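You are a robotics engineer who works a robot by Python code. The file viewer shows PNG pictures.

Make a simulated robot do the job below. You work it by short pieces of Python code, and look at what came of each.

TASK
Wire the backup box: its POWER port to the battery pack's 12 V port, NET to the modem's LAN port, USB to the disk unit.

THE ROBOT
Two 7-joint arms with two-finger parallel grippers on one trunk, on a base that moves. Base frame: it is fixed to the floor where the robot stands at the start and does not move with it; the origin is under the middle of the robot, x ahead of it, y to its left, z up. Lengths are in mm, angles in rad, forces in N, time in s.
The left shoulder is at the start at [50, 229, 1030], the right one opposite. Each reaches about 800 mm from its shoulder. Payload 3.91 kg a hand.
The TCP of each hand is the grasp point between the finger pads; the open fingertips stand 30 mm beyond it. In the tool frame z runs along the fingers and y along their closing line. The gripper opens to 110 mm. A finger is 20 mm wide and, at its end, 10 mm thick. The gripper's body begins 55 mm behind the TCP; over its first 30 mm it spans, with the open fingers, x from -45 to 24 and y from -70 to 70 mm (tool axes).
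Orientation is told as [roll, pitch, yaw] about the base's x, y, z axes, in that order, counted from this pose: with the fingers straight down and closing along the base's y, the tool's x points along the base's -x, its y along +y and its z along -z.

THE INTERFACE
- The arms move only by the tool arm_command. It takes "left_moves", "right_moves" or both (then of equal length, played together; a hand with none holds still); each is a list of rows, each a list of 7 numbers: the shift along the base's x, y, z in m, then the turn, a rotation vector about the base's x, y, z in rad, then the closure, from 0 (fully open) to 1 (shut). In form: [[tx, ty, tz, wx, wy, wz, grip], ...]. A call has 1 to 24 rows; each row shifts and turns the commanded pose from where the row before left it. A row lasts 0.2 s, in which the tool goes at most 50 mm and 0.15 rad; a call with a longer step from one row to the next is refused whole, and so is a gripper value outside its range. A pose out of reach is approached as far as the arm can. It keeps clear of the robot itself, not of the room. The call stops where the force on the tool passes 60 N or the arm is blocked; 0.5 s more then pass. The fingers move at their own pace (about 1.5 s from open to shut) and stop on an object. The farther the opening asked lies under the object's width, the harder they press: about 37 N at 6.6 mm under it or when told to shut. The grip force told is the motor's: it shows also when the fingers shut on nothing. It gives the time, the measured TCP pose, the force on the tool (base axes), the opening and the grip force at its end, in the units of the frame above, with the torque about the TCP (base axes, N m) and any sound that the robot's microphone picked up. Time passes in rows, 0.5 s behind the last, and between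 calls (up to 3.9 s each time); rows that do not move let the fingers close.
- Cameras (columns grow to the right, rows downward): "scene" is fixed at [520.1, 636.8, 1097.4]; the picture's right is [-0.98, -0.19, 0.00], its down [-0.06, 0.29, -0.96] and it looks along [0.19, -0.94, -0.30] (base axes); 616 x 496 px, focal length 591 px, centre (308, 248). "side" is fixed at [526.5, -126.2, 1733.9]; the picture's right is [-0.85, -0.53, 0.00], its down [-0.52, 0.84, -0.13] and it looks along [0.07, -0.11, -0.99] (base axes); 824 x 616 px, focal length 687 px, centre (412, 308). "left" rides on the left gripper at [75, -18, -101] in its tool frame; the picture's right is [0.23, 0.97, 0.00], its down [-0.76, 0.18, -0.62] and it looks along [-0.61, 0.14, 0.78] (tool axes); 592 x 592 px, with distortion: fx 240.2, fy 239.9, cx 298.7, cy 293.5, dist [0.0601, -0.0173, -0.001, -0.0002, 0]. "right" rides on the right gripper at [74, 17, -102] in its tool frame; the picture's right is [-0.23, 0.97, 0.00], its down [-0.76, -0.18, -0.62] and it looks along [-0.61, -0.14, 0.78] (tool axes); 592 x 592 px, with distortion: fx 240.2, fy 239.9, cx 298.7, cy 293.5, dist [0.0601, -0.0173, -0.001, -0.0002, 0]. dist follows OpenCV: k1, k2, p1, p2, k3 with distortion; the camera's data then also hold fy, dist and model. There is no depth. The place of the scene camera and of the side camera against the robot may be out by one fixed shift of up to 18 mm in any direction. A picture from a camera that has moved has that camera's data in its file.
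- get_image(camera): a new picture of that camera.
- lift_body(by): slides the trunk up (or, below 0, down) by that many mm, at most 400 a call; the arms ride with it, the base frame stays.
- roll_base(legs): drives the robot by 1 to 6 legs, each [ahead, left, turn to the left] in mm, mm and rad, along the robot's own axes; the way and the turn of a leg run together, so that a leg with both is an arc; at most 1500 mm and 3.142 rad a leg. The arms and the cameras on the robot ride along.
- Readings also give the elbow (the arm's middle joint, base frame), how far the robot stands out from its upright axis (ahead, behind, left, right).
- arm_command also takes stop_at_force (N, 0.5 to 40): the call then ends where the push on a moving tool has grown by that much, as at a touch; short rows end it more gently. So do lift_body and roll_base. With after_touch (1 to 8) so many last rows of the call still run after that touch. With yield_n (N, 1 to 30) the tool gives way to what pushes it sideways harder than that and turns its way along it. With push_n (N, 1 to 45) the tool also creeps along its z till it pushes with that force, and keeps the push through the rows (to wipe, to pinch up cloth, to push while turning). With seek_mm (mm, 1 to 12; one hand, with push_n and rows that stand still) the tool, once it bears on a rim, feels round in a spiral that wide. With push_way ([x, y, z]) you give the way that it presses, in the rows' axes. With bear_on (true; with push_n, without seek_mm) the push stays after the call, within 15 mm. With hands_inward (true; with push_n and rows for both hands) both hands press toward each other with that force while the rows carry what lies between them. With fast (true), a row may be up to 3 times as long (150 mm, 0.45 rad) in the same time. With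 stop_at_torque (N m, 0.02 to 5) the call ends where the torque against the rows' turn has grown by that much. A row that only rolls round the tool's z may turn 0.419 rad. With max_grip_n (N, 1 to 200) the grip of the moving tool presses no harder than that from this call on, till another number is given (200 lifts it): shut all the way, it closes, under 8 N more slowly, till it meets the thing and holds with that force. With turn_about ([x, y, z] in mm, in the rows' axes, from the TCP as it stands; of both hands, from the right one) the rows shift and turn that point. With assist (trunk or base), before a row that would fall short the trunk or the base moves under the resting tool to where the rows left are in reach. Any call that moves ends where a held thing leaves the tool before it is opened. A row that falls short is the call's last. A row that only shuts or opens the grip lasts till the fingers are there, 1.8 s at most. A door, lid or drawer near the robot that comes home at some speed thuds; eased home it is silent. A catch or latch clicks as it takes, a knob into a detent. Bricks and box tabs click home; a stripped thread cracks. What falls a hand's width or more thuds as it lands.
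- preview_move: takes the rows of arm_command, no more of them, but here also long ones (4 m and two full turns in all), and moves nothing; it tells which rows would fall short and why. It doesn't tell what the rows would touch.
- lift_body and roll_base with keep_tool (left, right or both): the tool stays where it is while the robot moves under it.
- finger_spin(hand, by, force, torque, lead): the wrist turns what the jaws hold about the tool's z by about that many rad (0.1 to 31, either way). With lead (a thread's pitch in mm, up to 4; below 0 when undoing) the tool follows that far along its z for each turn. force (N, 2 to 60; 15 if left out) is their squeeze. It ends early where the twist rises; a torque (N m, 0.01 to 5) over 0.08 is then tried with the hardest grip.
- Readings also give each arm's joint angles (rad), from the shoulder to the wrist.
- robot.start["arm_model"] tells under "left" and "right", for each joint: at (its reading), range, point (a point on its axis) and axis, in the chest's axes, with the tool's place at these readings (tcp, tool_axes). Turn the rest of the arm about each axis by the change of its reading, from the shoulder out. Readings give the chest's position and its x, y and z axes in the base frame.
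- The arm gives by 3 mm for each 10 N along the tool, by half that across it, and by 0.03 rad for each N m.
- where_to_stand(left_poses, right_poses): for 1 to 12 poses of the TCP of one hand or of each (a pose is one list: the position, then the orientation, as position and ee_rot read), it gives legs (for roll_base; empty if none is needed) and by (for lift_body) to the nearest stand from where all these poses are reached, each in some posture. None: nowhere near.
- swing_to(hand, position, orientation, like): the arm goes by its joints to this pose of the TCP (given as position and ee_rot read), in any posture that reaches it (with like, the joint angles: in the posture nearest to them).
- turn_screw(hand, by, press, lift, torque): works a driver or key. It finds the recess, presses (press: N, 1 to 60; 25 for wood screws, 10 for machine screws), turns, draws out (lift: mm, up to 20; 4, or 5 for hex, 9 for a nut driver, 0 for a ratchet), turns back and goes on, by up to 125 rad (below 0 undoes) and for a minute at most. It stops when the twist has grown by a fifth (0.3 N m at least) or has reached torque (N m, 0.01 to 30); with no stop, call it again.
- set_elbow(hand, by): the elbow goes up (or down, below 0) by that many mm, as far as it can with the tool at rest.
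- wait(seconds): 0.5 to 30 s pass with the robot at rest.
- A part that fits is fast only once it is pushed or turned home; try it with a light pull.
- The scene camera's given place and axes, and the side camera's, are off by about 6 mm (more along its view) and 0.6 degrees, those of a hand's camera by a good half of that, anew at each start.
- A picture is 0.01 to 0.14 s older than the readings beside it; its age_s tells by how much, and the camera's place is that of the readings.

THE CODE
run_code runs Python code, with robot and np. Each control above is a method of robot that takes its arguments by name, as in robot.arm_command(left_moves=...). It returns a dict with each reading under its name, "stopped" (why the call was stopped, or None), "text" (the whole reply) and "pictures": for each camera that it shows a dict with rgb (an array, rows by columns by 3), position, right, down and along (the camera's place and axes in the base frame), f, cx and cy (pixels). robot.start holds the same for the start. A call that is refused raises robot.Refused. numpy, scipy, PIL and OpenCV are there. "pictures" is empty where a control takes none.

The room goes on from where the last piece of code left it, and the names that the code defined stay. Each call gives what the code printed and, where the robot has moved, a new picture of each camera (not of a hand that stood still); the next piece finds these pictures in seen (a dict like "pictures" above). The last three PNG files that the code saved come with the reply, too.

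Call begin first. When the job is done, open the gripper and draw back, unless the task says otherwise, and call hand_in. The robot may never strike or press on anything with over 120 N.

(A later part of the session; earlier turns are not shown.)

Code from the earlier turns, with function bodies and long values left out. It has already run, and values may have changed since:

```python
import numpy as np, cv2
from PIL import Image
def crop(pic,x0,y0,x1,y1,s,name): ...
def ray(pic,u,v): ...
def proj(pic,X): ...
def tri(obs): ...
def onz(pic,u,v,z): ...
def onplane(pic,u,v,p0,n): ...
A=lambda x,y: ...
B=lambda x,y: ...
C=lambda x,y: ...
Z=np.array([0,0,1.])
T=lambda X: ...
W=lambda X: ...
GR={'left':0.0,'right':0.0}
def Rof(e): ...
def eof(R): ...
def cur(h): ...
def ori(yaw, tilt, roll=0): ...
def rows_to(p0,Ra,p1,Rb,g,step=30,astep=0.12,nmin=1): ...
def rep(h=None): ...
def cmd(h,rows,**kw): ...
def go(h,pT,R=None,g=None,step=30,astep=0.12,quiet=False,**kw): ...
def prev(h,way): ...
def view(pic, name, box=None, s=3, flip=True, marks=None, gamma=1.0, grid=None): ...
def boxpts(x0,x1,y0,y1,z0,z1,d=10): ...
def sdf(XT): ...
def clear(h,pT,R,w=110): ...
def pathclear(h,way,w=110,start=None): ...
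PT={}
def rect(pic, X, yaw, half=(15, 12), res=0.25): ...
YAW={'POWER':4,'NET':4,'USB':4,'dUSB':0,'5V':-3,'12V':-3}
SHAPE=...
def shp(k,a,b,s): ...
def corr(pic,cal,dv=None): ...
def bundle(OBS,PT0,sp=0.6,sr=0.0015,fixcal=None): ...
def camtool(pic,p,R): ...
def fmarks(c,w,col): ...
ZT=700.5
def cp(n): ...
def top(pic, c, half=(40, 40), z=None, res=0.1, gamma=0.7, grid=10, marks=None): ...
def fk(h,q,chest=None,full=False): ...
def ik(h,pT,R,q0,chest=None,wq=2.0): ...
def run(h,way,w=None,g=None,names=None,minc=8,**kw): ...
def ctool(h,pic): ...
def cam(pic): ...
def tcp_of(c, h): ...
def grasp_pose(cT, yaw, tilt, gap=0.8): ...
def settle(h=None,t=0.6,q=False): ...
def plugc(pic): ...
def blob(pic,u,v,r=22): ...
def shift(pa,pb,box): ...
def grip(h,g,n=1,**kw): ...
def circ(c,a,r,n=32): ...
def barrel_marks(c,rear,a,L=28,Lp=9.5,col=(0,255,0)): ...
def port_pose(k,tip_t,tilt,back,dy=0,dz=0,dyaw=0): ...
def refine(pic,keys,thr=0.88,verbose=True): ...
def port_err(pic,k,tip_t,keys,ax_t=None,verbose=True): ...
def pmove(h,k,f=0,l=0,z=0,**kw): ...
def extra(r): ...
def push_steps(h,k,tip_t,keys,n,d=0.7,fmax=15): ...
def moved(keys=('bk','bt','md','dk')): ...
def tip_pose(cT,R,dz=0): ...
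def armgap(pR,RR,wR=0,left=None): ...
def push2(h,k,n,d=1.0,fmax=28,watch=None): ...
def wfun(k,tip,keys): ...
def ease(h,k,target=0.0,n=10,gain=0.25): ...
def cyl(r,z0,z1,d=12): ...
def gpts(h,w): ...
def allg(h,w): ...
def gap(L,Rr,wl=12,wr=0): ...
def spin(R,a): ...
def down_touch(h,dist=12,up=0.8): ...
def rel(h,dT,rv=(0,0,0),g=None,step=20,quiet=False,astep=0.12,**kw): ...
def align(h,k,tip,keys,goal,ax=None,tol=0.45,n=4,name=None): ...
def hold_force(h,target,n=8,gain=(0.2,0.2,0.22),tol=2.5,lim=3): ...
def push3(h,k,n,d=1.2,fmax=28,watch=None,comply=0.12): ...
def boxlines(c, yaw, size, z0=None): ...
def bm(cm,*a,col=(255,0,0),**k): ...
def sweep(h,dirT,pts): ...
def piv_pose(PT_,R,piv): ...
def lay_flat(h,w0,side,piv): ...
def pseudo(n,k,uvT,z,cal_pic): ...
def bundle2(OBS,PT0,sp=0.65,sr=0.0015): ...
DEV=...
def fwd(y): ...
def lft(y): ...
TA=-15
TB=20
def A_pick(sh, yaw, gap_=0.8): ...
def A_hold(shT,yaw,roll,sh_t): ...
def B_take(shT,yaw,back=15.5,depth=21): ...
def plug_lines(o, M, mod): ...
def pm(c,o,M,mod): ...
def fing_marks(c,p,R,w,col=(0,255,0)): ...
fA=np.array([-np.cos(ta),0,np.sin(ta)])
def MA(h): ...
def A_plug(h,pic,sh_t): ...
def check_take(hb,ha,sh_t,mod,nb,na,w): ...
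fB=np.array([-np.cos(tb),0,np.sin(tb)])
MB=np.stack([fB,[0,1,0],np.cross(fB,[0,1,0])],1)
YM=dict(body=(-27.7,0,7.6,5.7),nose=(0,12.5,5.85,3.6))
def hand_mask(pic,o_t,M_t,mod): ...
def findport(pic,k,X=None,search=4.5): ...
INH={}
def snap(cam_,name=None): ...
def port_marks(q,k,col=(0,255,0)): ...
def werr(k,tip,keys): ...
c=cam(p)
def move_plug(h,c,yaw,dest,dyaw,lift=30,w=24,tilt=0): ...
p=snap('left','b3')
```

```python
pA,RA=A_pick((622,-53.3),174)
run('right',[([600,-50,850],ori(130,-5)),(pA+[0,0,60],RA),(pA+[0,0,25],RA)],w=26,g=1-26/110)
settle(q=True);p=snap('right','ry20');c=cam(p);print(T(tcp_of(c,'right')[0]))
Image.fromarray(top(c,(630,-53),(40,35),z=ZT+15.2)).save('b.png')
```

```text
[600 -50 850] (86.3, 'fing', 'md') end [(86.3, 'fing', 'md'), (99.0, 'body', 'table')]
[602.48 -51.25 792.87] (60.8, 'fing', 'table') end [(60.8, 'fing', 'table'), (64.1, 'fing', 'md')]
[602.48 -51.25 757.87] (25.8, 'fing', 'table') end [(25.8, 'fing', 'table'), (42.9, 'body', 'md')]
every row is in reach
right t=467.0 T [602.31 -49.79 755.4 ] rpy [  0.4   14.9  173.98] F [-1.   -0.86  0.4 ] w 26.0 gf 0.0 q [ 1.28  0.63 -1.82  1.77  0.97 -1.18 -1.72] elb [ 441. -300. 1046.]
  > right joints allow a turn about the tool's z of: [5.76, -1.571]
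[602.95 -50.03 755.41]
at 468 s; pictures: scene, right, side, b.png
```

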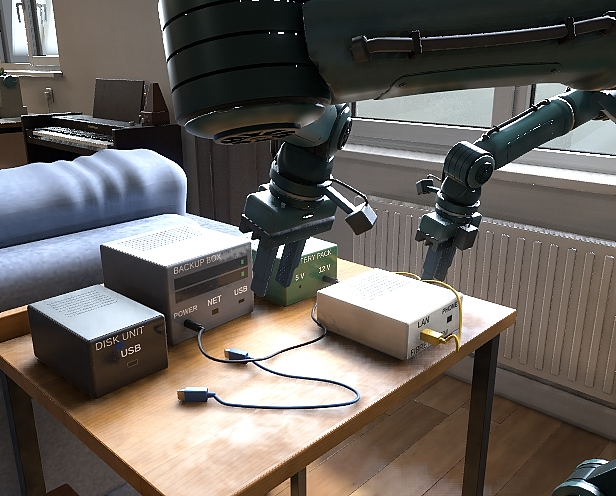

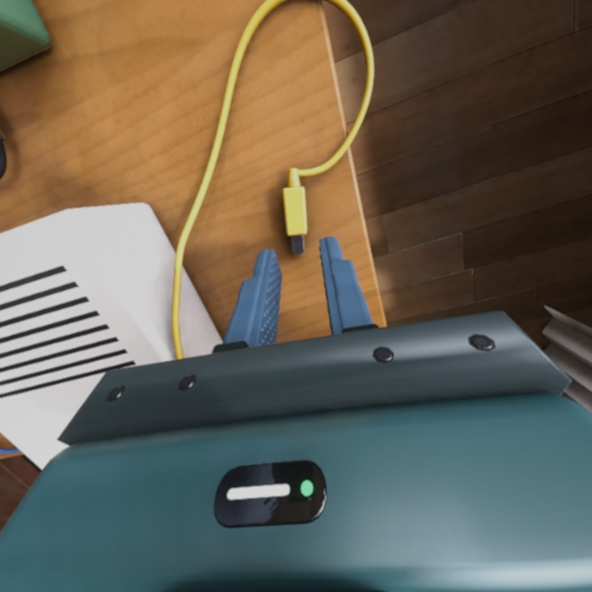

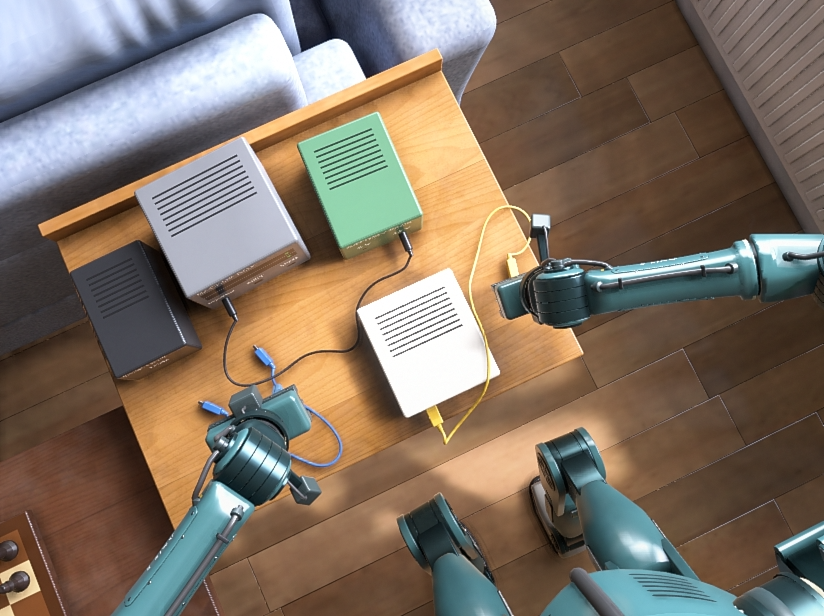

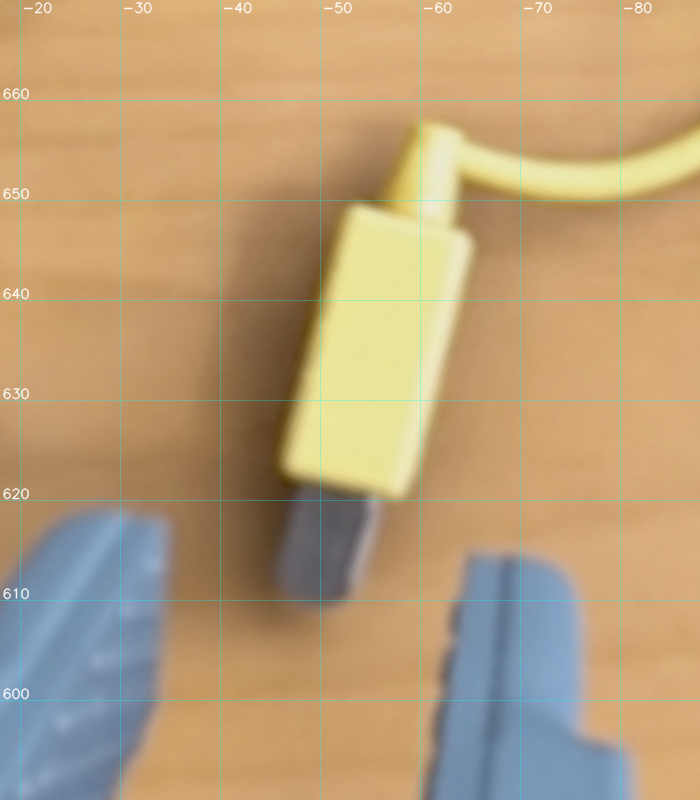

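```python
import inspect
print(YM,SHAPE,YAW,DEV,TA,TB,fA,MA,fB,MB,GR,INH)
print({k:T(v) for k,v in PT.items()})
```

```text
{'body': (-27.7, 0, 7.6, 5.7), 'nose': (0, 12.5, 5.85, 3.6)} {'POWER': ('o', 2.9), '5V': ('o', 2.9), '12V': ('o', 2.9), 'NET': ('r', 6.1, 4.1), 'USB': ('r', 6.2, 2.45), 'dUSB': ('r', 6.2, 2.45), 'LAN': ('r', 6.1, 4.1), 'PHONE': ('r', 6.1, 4.1)} {'POWER': 3.88, 'NET': 3.88, 'USB': 3.88, 'dUSB': 0, '5V': -2.85, '12V': -2.85, 'LAN': -1.1, 'PHONE': -1.1} {'bk': [779.3, 293, 3.2, 168, 168, 827], 'dk': [728, 470, 0, 106, 166, 782], 'bt': [754.6, 102.5, -2.85, 126, 170, 790], 'md': [503.3, 112.7, -1.1, 146, 166, 765]} -15 20 [-0.97  0.   -0.26] <function MA at 0x7fdaffc06a20> [-0.94  0.    0.34] [[-0.94  0.   -0.34]
 [ 0.    1.    0.  ]
 [ 0.34  0.   -0.94]] {'left': 0.7090909090909091, 'right': 0.7636363636363637} {}
{'POWER': array([776.4 , 347.97, 731.58]), 'NET': array([779.34, 293.06, 731.62]), 'USB': array([782.41, 238.12, 731.55]), 'dUSB': array([727.93, 469.75, 731.64]), '5V': array([756.15, 132.53, 731.33]), '12V': array([753.16,  72.57, 731.18]), 'LAN': array([504.  , 147.84, 730.61]), 'PHONE': array([502.6 ,  77.5 , 730.52])}
at 468 s; pictures: none, as the robot has not moved
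```

```python
pA,RA=A_pick((621.7,-52.0),165.5)
print(pA)
run('right',[(pA+[0,0,16],RA)],names=['ry21'])
settle('right');p=snap('right','ry21')
c=cam(p)
im=top(c,(622,-52),(45,45),z=ZT+13)
Image.fromarray(im).save('a.png')
```

```text
[602.7  -47.09 732.87]
[602.7  -47.09 748.87] (16.8, 'fing', 'table') end [(16.8, 'fing', 'table'), (31.8, 'body', 'md')]
every row is in reach
right t=468.4 T [603.49 -47.16 749.6 ] rpy [ -0.11  15.01 165.56] F [ 0.31  1.02 -0.4 ] w 26.0 gf 0.1 q [ 1.26  0.6  -1.81  1.73  0.95 -1.2  -1.56] elb [ 444. -289. 1041.]
  > right joints allow a turn about the tool's z of: [5.585, -1.745]
right t=469.0 T [603.52 -47.39 750.  ] rpy [ -0.11  15.01 165.61] F [-0.04 -0.5  -0.1 ] w 26.0 gf 0.2 q [ 1.26  0.6  -1.81  1.74  0.95 -1.2  -1.57] elb [ 444. -292. 1046.]
at 469 s; pictures: scene, right, side, a.png
```

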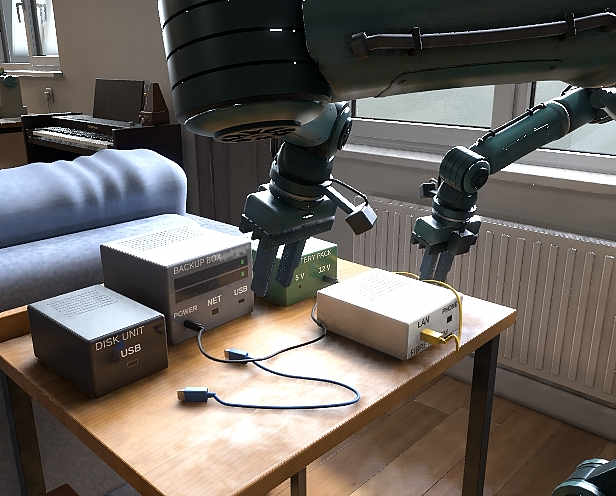

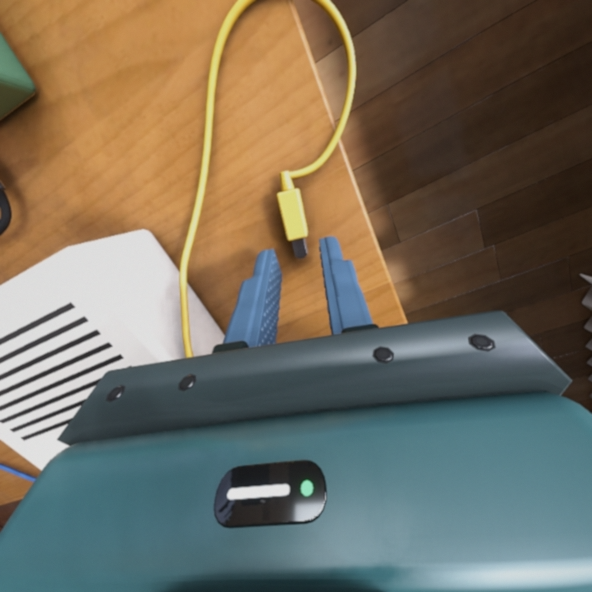

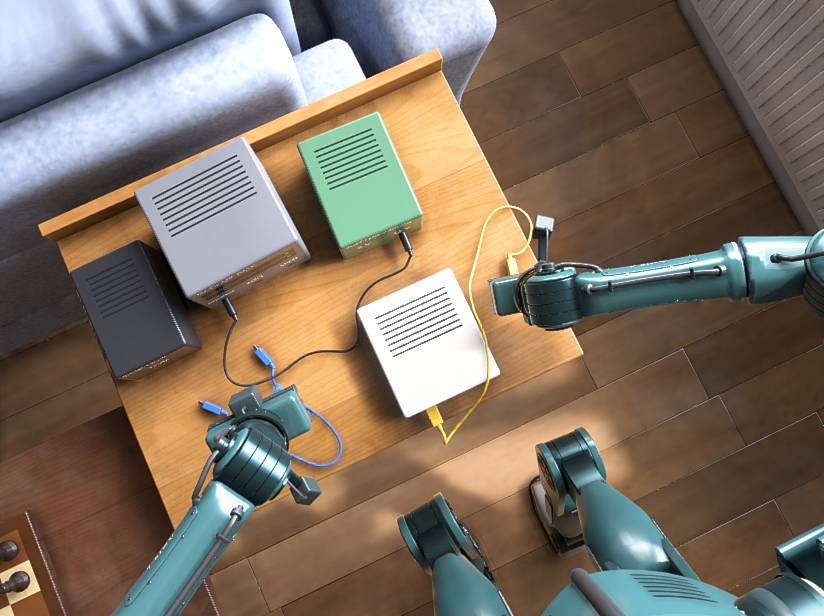

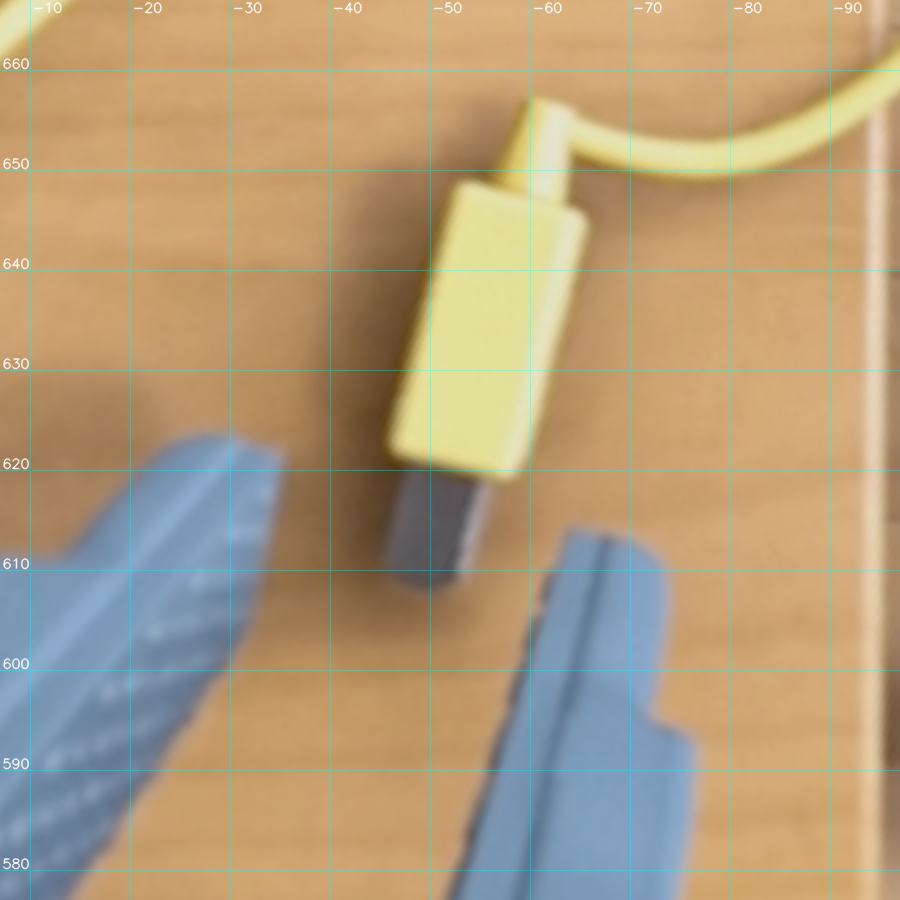

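```python
run('right',[(pA+[0,0,5],RA)],step=5)
settle('right');p=snap('right','ry22');c=cam(p)
def edgeM(yaw): 
    f=W(fwd(yaw));return np.stack([f,Z,np.cross(f,Z)],1)
o=W([621.7,-52.0,ZT+7.6]);M=edgeM(165.5)
a=view(p,None,(250,170,350,290),7,gamma=0.7,marks=pm(c,o,M,YM))
b=top(c,(622,-52),(42,35),z=ZT+15.2)
Image.fromarray(np.hstack([a,b])).save('a.png')
```

```text
[602.7  -47.09 737.87] (5.8, 'fing', 'table') end [(5.8, 'fing', 'table'), (21.4, 'body', 'md')]
every row is in reach
right t=469.9 T [602.7  -47.78 737.5 ] rpy [ -0.11  14.95 165.61] F [-0.73 -0.34  0.4 ] w 26.0 gf 0.1 q [ 1.24  0.59 -1.82  1.72  0.93 -1.19 -1.56] elb [ 444. -290. 1037.]
  > right joints allow a turn about the tool's z of: [5.585, -1.745]
right t=470.5 T [602.75 -47.86 737.7 ] rpy [ -0.11  15.01 165.61] F [ 0.59 -0.57  0.2 ] w 26.0 gf 0.2 q [ 1.24  0.59 -1.82  1.72  0.93 -1.19 -1.56] elb [ 441. -291. 1038.]
at 471 s; pictures: scene, right, side, a.png
```

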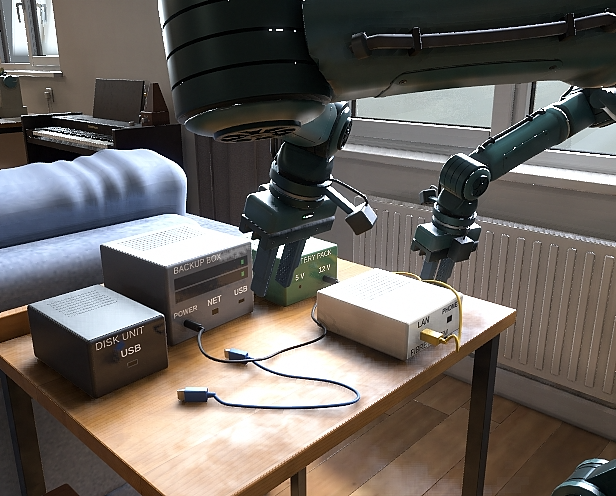

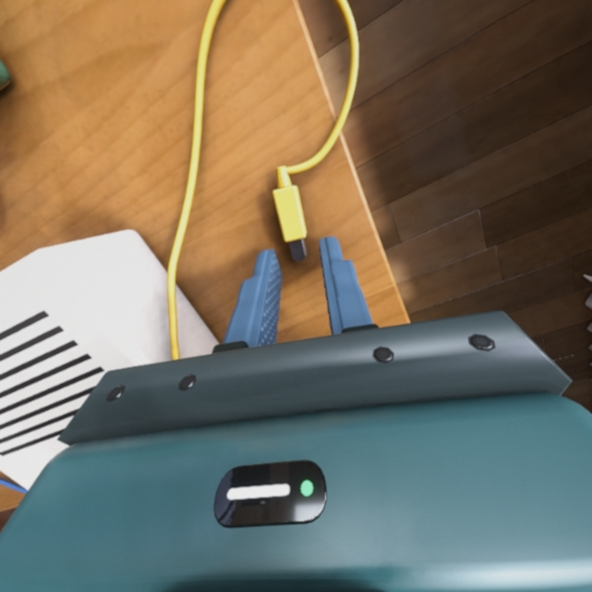

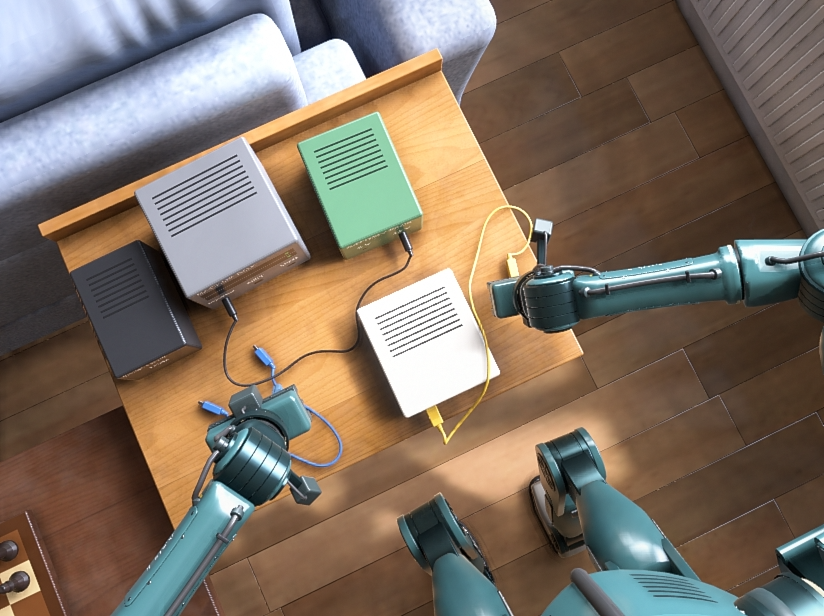

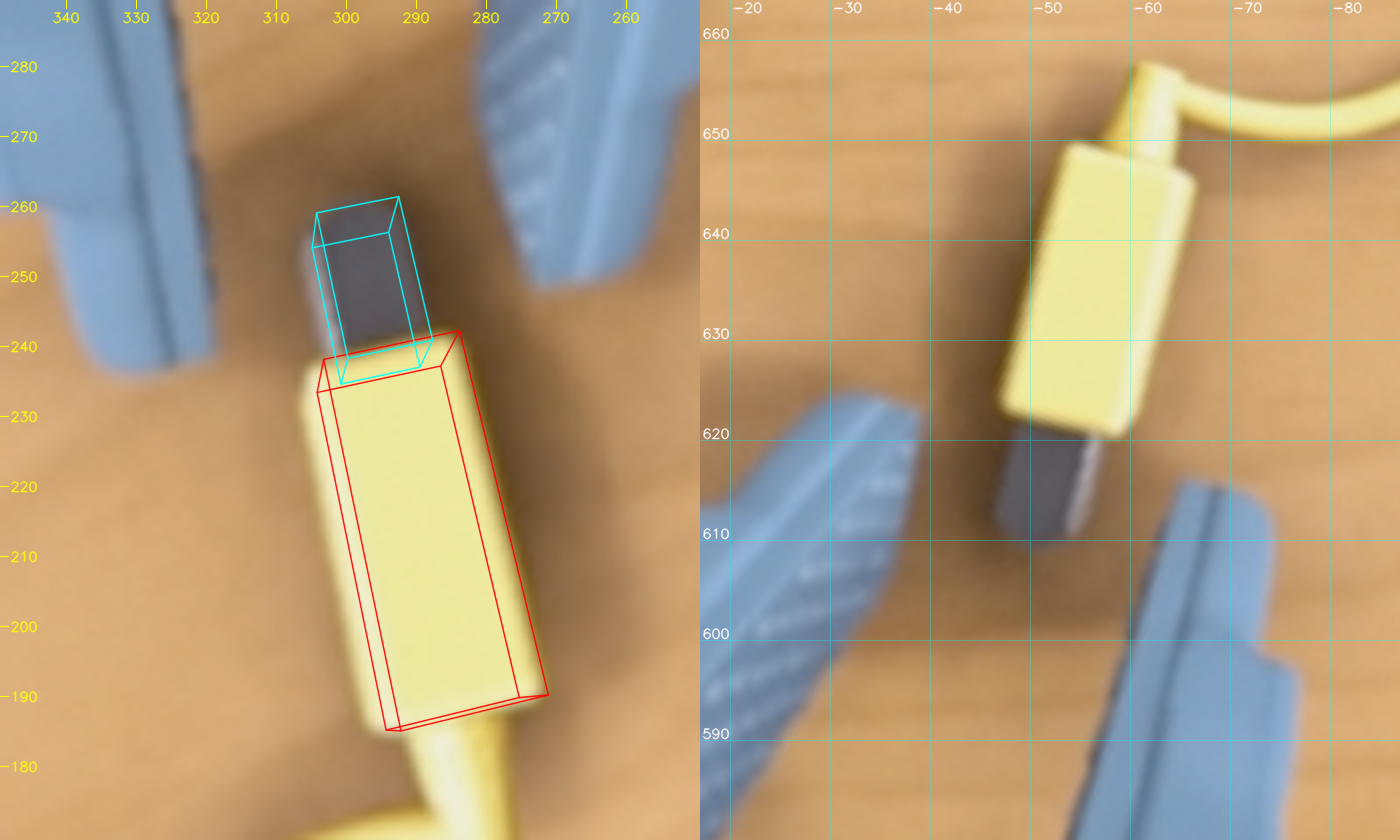

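```python
down_touch('right',dist=12,up=1.0)
settle('right');p=snap('right','ry23');c=cam(p)
o=W([621.7,-52.8,ZT+7.6])
pg,Rg=tcp_of(c,'right');print('sh in tool',Rg.T@(o-pg))
a=view(p,None,(250,170,350,290),7,gamma=0.7,marks=pm(c,o,M,YM))
b=top(c,(622,-52),(42,35),z=ZT+15.2)
Image.fromarray(np.hstack([a,b])).save('a.png')
```

```text
touch z 731.1 True
right t=473.6 T [602.95 -48.56 732.1 ] rpy [ -0.11  15.01 165.61] F [-0.4  -0.49  0.2 ] w 26.0 gf 0.1 q [ 1.23  0.58 -1.82  1.7   0.93 -1.18 -1.56] elb [ 443. -288. 1035.]
sh in tool [12.62 -0.5  27.76]
at 474 s; pictures: scene, right, side, a.png
```

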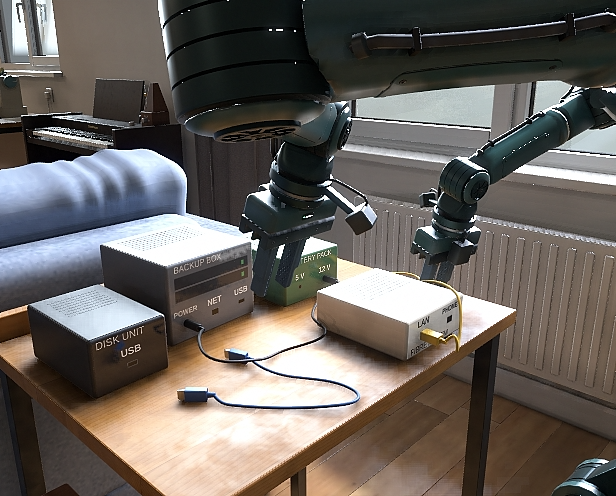

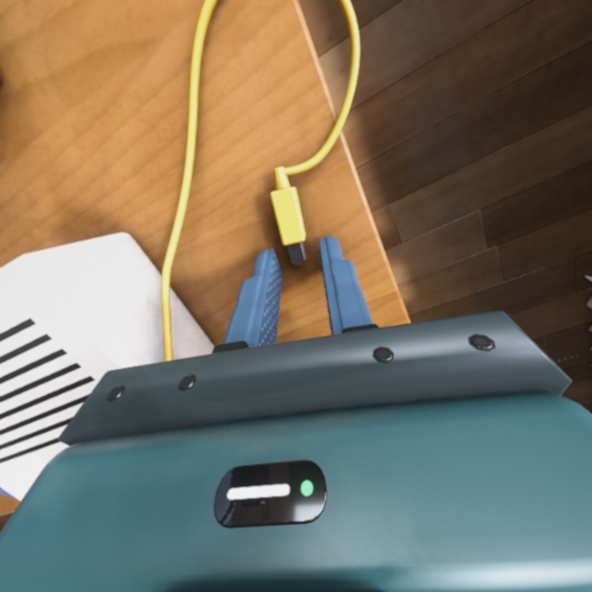

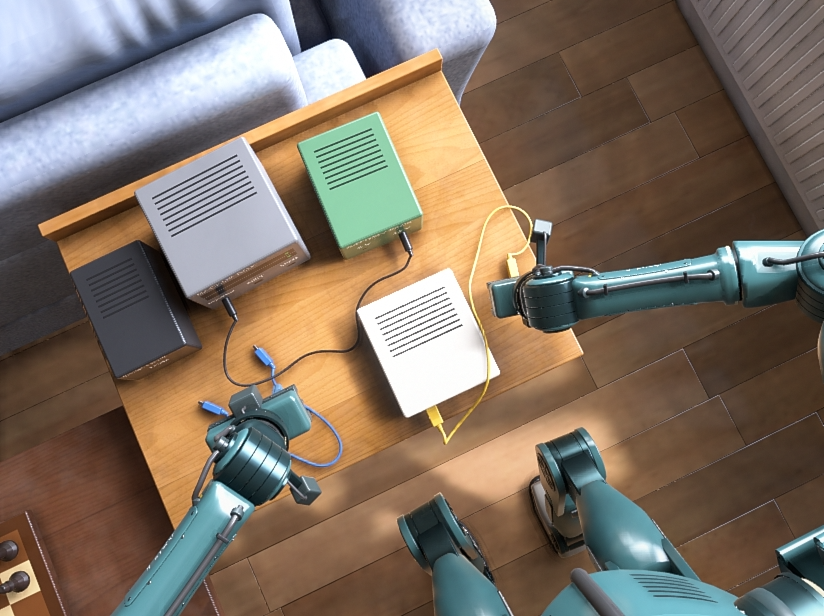

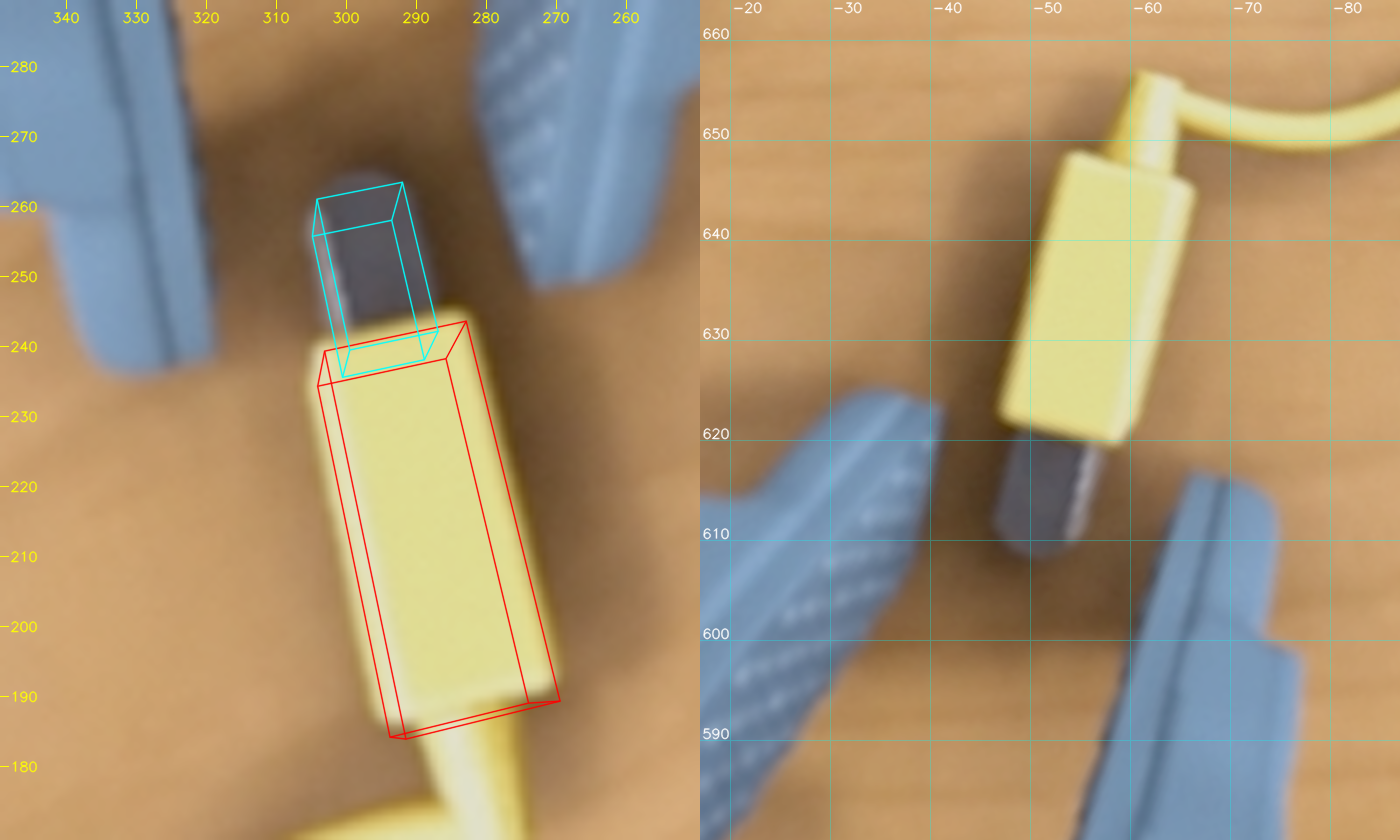

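```python
rel('right',fwd(165.5)*1.0,quiet=True)
grip('right',1-12.5/110);grip('right',1.0,max_grip_n=35)
settle('right');p=snap('right','ry24');c=cam(p)
pg,Rg=tcp_of(c,'right');o=W([621.0,-52.8,ZT+7.6]);sh_tA=Rg.T@(o-pg);print(sh_tA);sh_tA[1]=0
o,M=A_plug('right',p,sh_tA)
a=view(p,None,(250,170,350,290),7,gamma=0.7,marks=pm(c,o,M,YM))
rel('right',[0,0,30],step=10)
settle('right');p=snap('right','ry25');c=cam(p);o,M=A_plug('right',p,sh_tA)
b=view(p,None,(250,170,350,290),7,gamma=0.7,marks=pm(c,o,M,YM))
Image.fromarray(np.hstack([a,b])).save('a.png')
```

```text
right t=474.6 T [601.81 -47.86 733.  ] rpy [ -0.11  15.01 165.61] F [0.32 0.43 0.6 ] w 13.1 gf 0.1 q [ 1.23  0.59 -1.82  1.71  0.92 -1.18 -1.56] elb [ 442. -289. 1036.]
  > right joints allow a turn about the tool's z of: [5.585, -1.745]
right t=475.2 T [601.81 -47.86 733.1 ] rpy [ -0.11  15.01 165.61] F [ 0.04 -0.45  0.3 ] w 6.9 gf 37.0 q [ 1.23  0.59 -1.82  1.71  0.92 -1.18 -1.56] elb [ 442. -289. 1036.]
  > right joints allow a turn about the tool's z of: [5.585, -1.745]
right t=475.8 T [601.81 -47.86 733.1 ] rpy [ -0.11  15.01 165.61] F [0.04 0.5  0.1 ] w 6.9 gf 36.9 q [ 1.23  0.59 -1.82  1.71  0.92 -1.18 -1.56] elb [ 442. -289. 1036.]
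[12.5  -0.09 28.51]
right t=476.9 T [601.42 -47.99 760.5 ] rpy [ -0.11  15.01 165.61] F [-0.38 -0.71 -0.1 ] w 6.9 gf 37.1 q [ 1.28  0.61 -1.8   1.77  0.96 -1.23 -1.56] elb [ 443. -297. 1049.]
  > right joints allow a turn about the tool's z of: [5.585, -1.745]
right t=477.5 T [601.55 -48.02 760.6 ] rpy [ -0.11  15.01 165.61] F [-0.24  0.2   0.  ] w 6.9 gf 36.9 q [ 1.28  0.61 -1.8   1.77  0.96 -1.23 -1.56] elb [ 443. -297. 1049.]
at 477 s; pictures: scene, right, side, a.png
```

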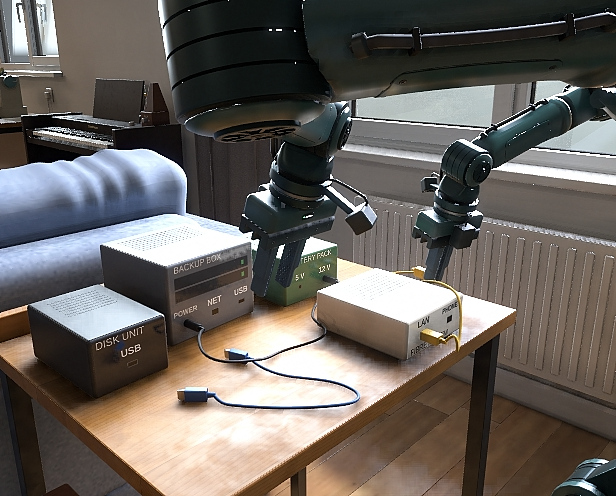

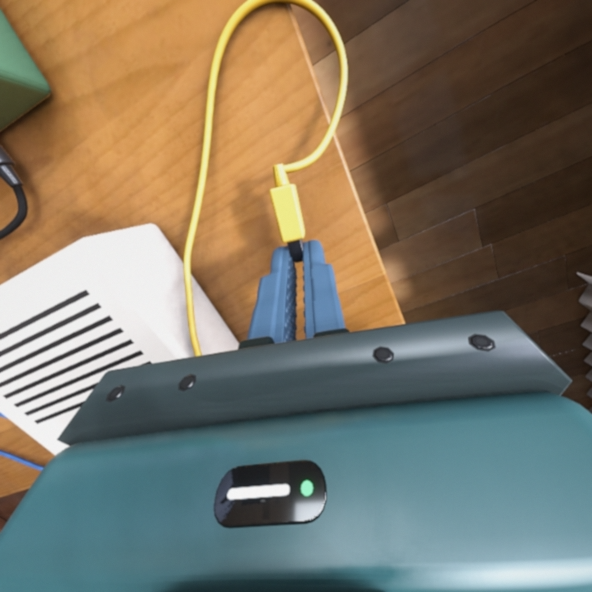

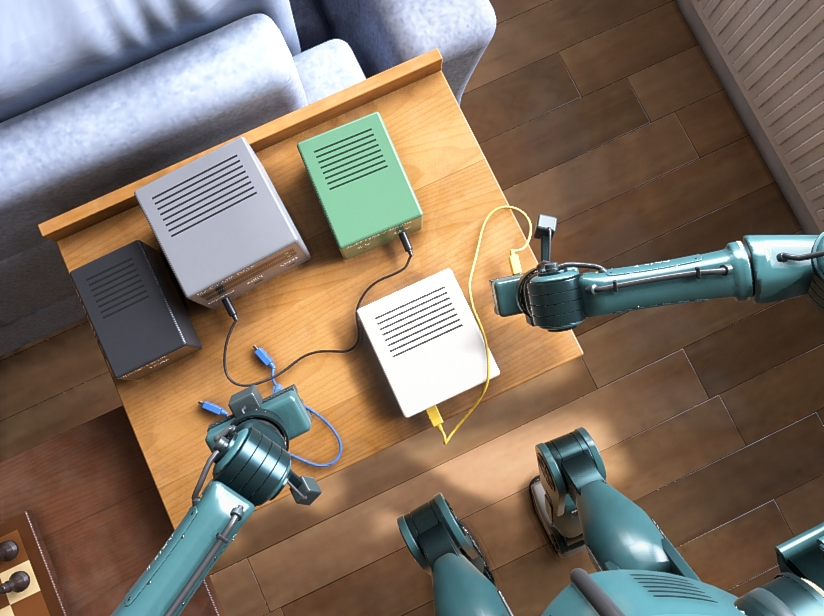

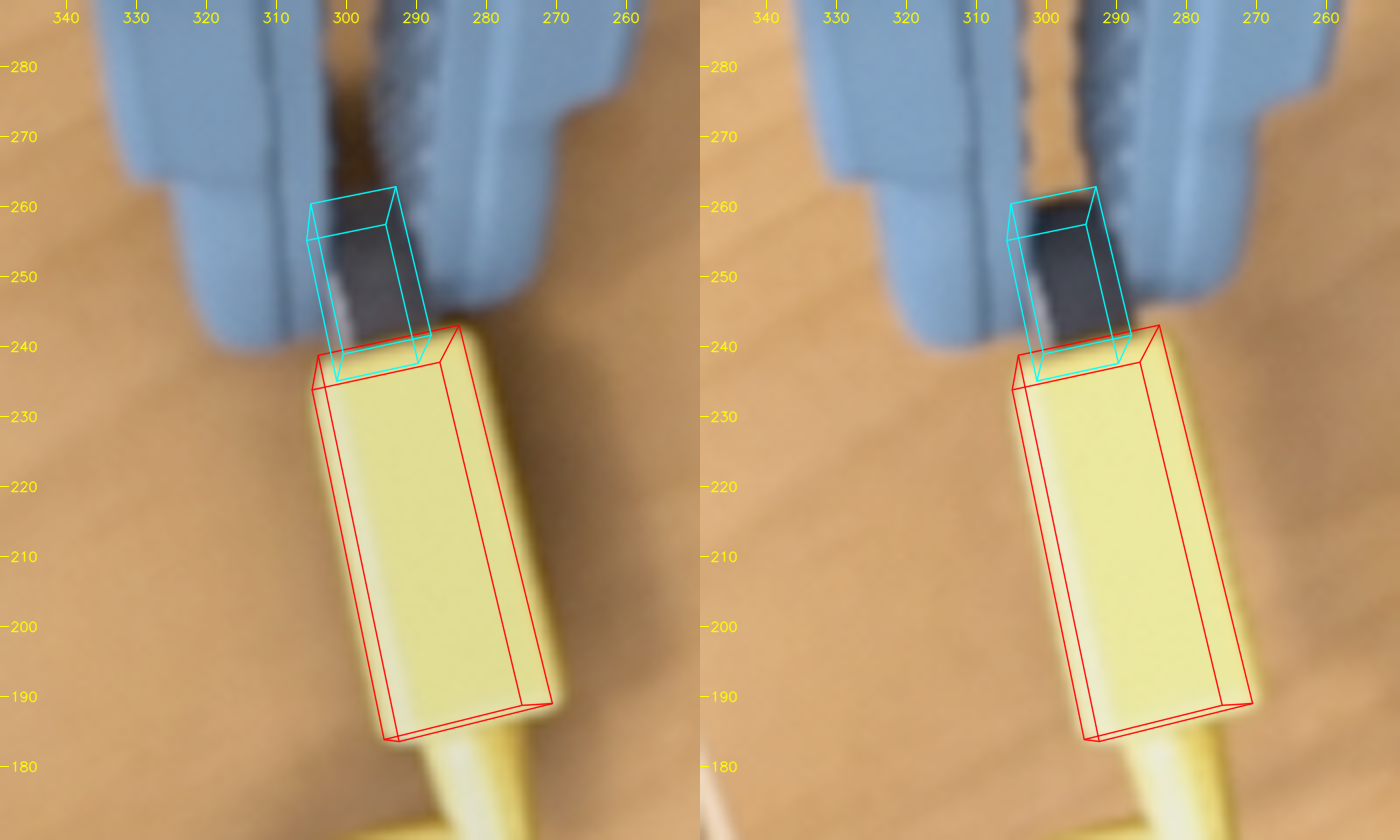

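```python
sh_tA=np.array([12.8,0,28.0])
H=np.array([545,130,870.])
way=[A_hold([615,-50,810],165,0,sh_tA),A_hold([570,-20,840],140,0,sh_tA),A_hold([525,25,860],90,0,sh_tA),A_hold([525,80,868],35,0,sh_tA),A_hold([540,110,870],0,0,sh_tA)]
pathclear('right',way,7);prev('right',way+[A_hold(H,0,r,sh_tA) for r in (30,60,90)])
pl,Rl=cur('left')
for w_ in way: print(gap((T(pl),Rl),w_,32,7))
run('right',way[:3],names=[None,'ry26','ry27'])
```

```text
[596.06 -44.92 833.73] (28.5, 'fing', 'table') end [(78.6, 'fing', 'md'), (99.0, 'body', 'table')]
[554.98  -7.39 863.73] (73.2, 'fing', 'md') end [(75.5, 'fing', 'md'), (99.0, 'body', 'table')]
[525.    44.61 883.73] (75.4, 'fing', 'md') end [(87.2, 'fing', 'md'), (99.0, 'body', 'table')]
[541.06  91.25 891.73] (87.2, 'fing', 'md') end [(95.2, 'fing', 'md'), (99.0, 'cam', 'table')]
[559.61 110.   893.73] (95.2, 'fing', 'md') end [(97.2, 'fing', 'md'), (161.7, 'fing', 'table')]
every row is in reach
231.8
186.8
132.9
92.7
88.9
[596.06 -44.92 833.73] (28.5, 'fing', 'table') end [(78.6, 'fing', 'md'), (99.0, 'body', 'table')]
[554.98  -7.39 863.73] (73.2, 'fing', 'md') end [(75.5, 'fing', 'md'), (99.0, 'body', 'table')]
[525.    44.61 883.73] (75.4, 'fing', 'md') end [(87.2, 'fing', 'md'), (99.0, 'body', 'table')]
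every row is in reach
right t=481.8 T [524.01  44.56 882.1 ] rpy [-0.06 14.78 89.64] F [-1.3  -0.93 -0.1 ] w 6.9 gf 36.8 q [ 1.46  0.3  -1.64  1.82  1.44 -1.76 -0.04] elb [ 490. -208. 1088.]
  > right joints allow a turn about the tool's z of: [2.967, -2.967]
at 482 s; pictures: scene, right, side
```

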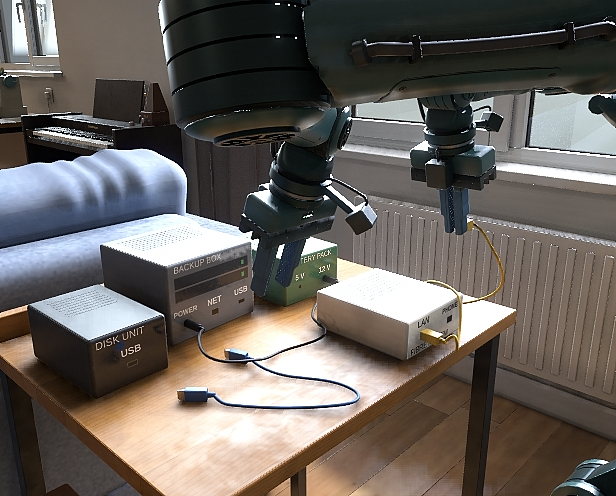

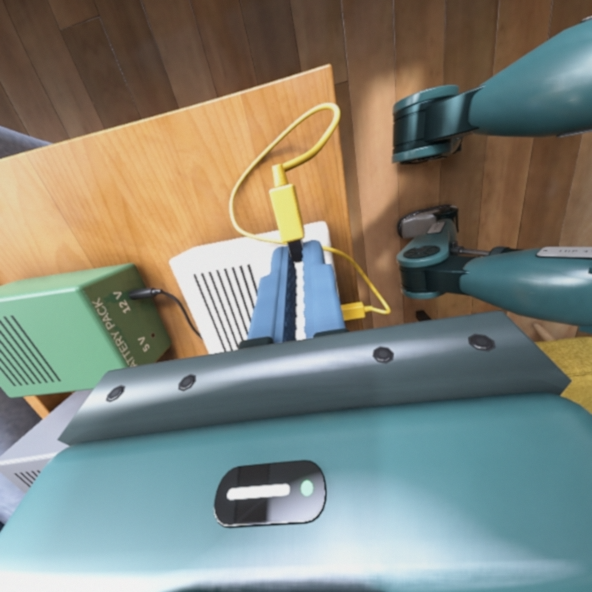

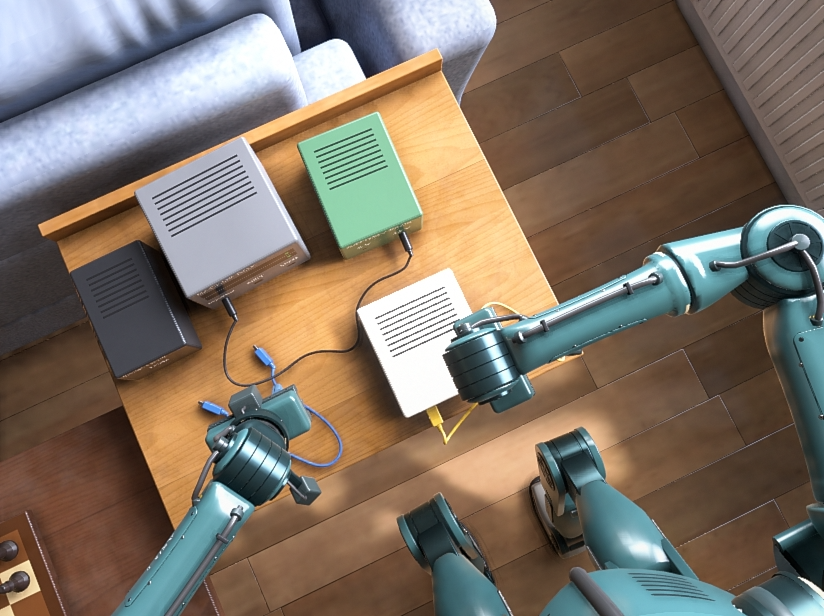

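```python
ok=run('right',way[3:]+[A_hold(H,0,r,sh_tA) for r in (30,60,90)],names=[None,'ry28',None,None,'ry29'])
print(ok)
```

```text
[541.06  91.25 891.73] (85.5, 'fing', 'md') end [(95.2, 'fing', 'md'), (99.0, 'cam', 'table')]
[559.61 110.   893.73] (95.2, 'fing', 'md') end [(97.2, 'fing', 'md'), (161.7, 'fing', 'table')]
[564.61 118.13 890.55] (91.5, 'fing', 'md') end [(91.5, 'fing', 'md'), (131.2, 'body', 'md')]
[564.61 109.45 881.87] (79.8, 'body', 'md') end [(79.8, 'body', 'md'), (89.4, 'fing', 'md')]
[564.61 106.27 870.  ] (35.0, 'body', 'md') end [(35.0, 'body', 'md'), (85.5, 'fing', 'md')]
every row is in reach
right t=489.9 T [565.03 105.91 869.8 ] rpy [89.9   0.   14.98] F [-0.33 -0.79 -0.6 ] w 6.9 gf 37.2 q [ 0.61  0.43 -0.88  1.37  2.31 -1.19 -0.05] elb [ 367. -246.  900.]
  > right joints allow a turn about the tool's z of: [3.316, -3.142]
True
at 490 s; pictures: scene, right, side
```

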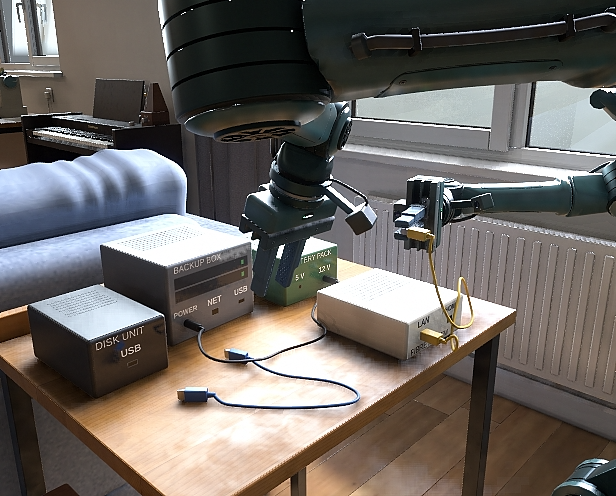

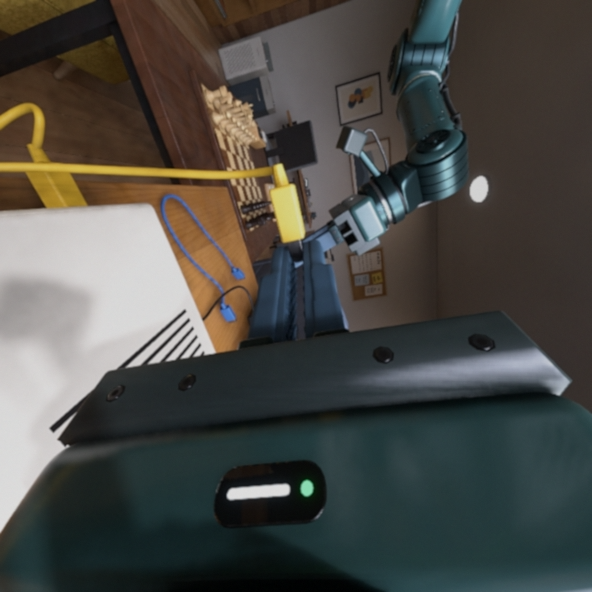

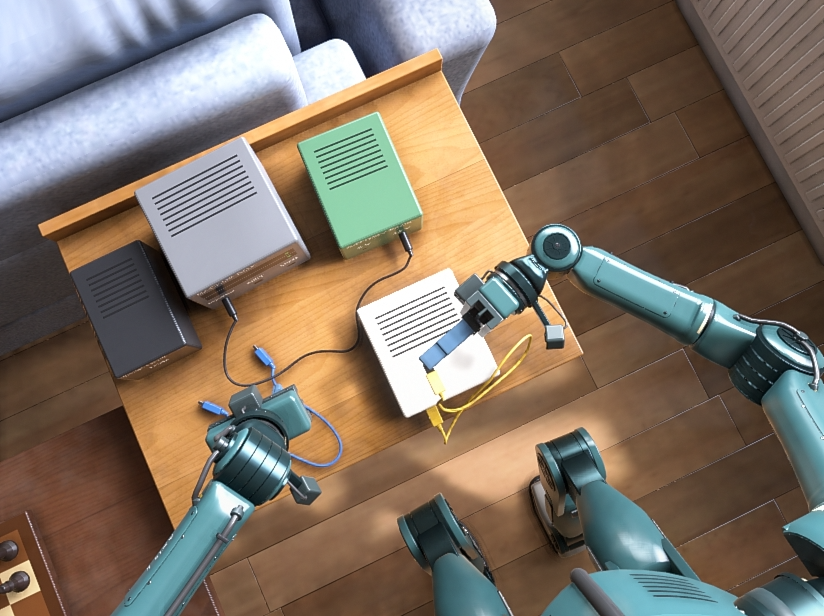

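```python
settle('right');pa=snap('right','ry30');o,M=A_plug('right',pa,sh_tA);print(T(o),T(M[:,0]),T(M[:,1]))
Bp,BR=B_take(T(o),0)
way=[(Bp+[-15,120,70],BR),(Bp+[-15,40,70],BR),(Bp+[-12,0,33],BR),(Bp+[-3,0,8],BR),(Bp,BR)]
pr_,Rr_=cur('right')
print([gap(w_,(T(pr_),Rr_),32,7) for w_ in way])
prev('left',way)
run('left',way[:3],w=32)
settle(q=True);ob,Mb=check_take('left','right',sh_tA,YM,'ly30','ry31',32)
```

```text
right t=490.5 T [565.03 105.91 870.  ] rpy [89.9   0.   14.98] F [-0.11  0.17  0.1 ] w 6.9 gf 37.1 q [ 0.61  0.43 -0.88  1.37  2.3  -1.19 -0.05] elb [ 366. -247.  900.]
[545.12 129.69 869.21] [ 1. -0.  0.] [ 0.  1. -0.]
[106.4, 55.9, 24.6, 13.1, 10.5]
every row is in reach
[507.43 249.69 958.94] (99.0, 'body', 'table') end [(99.0, 'body', 'table'), (99.0, 'cam', 'table')]
[507.43 169.69 958.94] (99.0, 'body', 'table') end [(99.0, 'body', 'table'), (99.0, 'cam', 'table')]
[510.43 129.69 921.94] (99.0, 'body', 'table') end [(99.0, 'body', 'table'), (99.0, 'cam', 'table')]
every row is in reach
left t=494.2 T [510.45 130.42 922.1 ] rpy [ -0.   -20.17  -0.26] F [-0.89 -0.08  0.1 ] w 31.9 gf 0.0 q [ 1.55  0.4  -1.66  2.17  1.16 -1.58  1.78] elb [ 490.  428. 1122.]
  > left joints allow a turn about the tool's z of: [4.887, -1.396]
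shoulder in B [-13.88  -0.51  62.02] fwd [-0.94  0.    0.34] wide [0. 1. 0.]
at 495 s; pictures: scene, left, side, a.png
```

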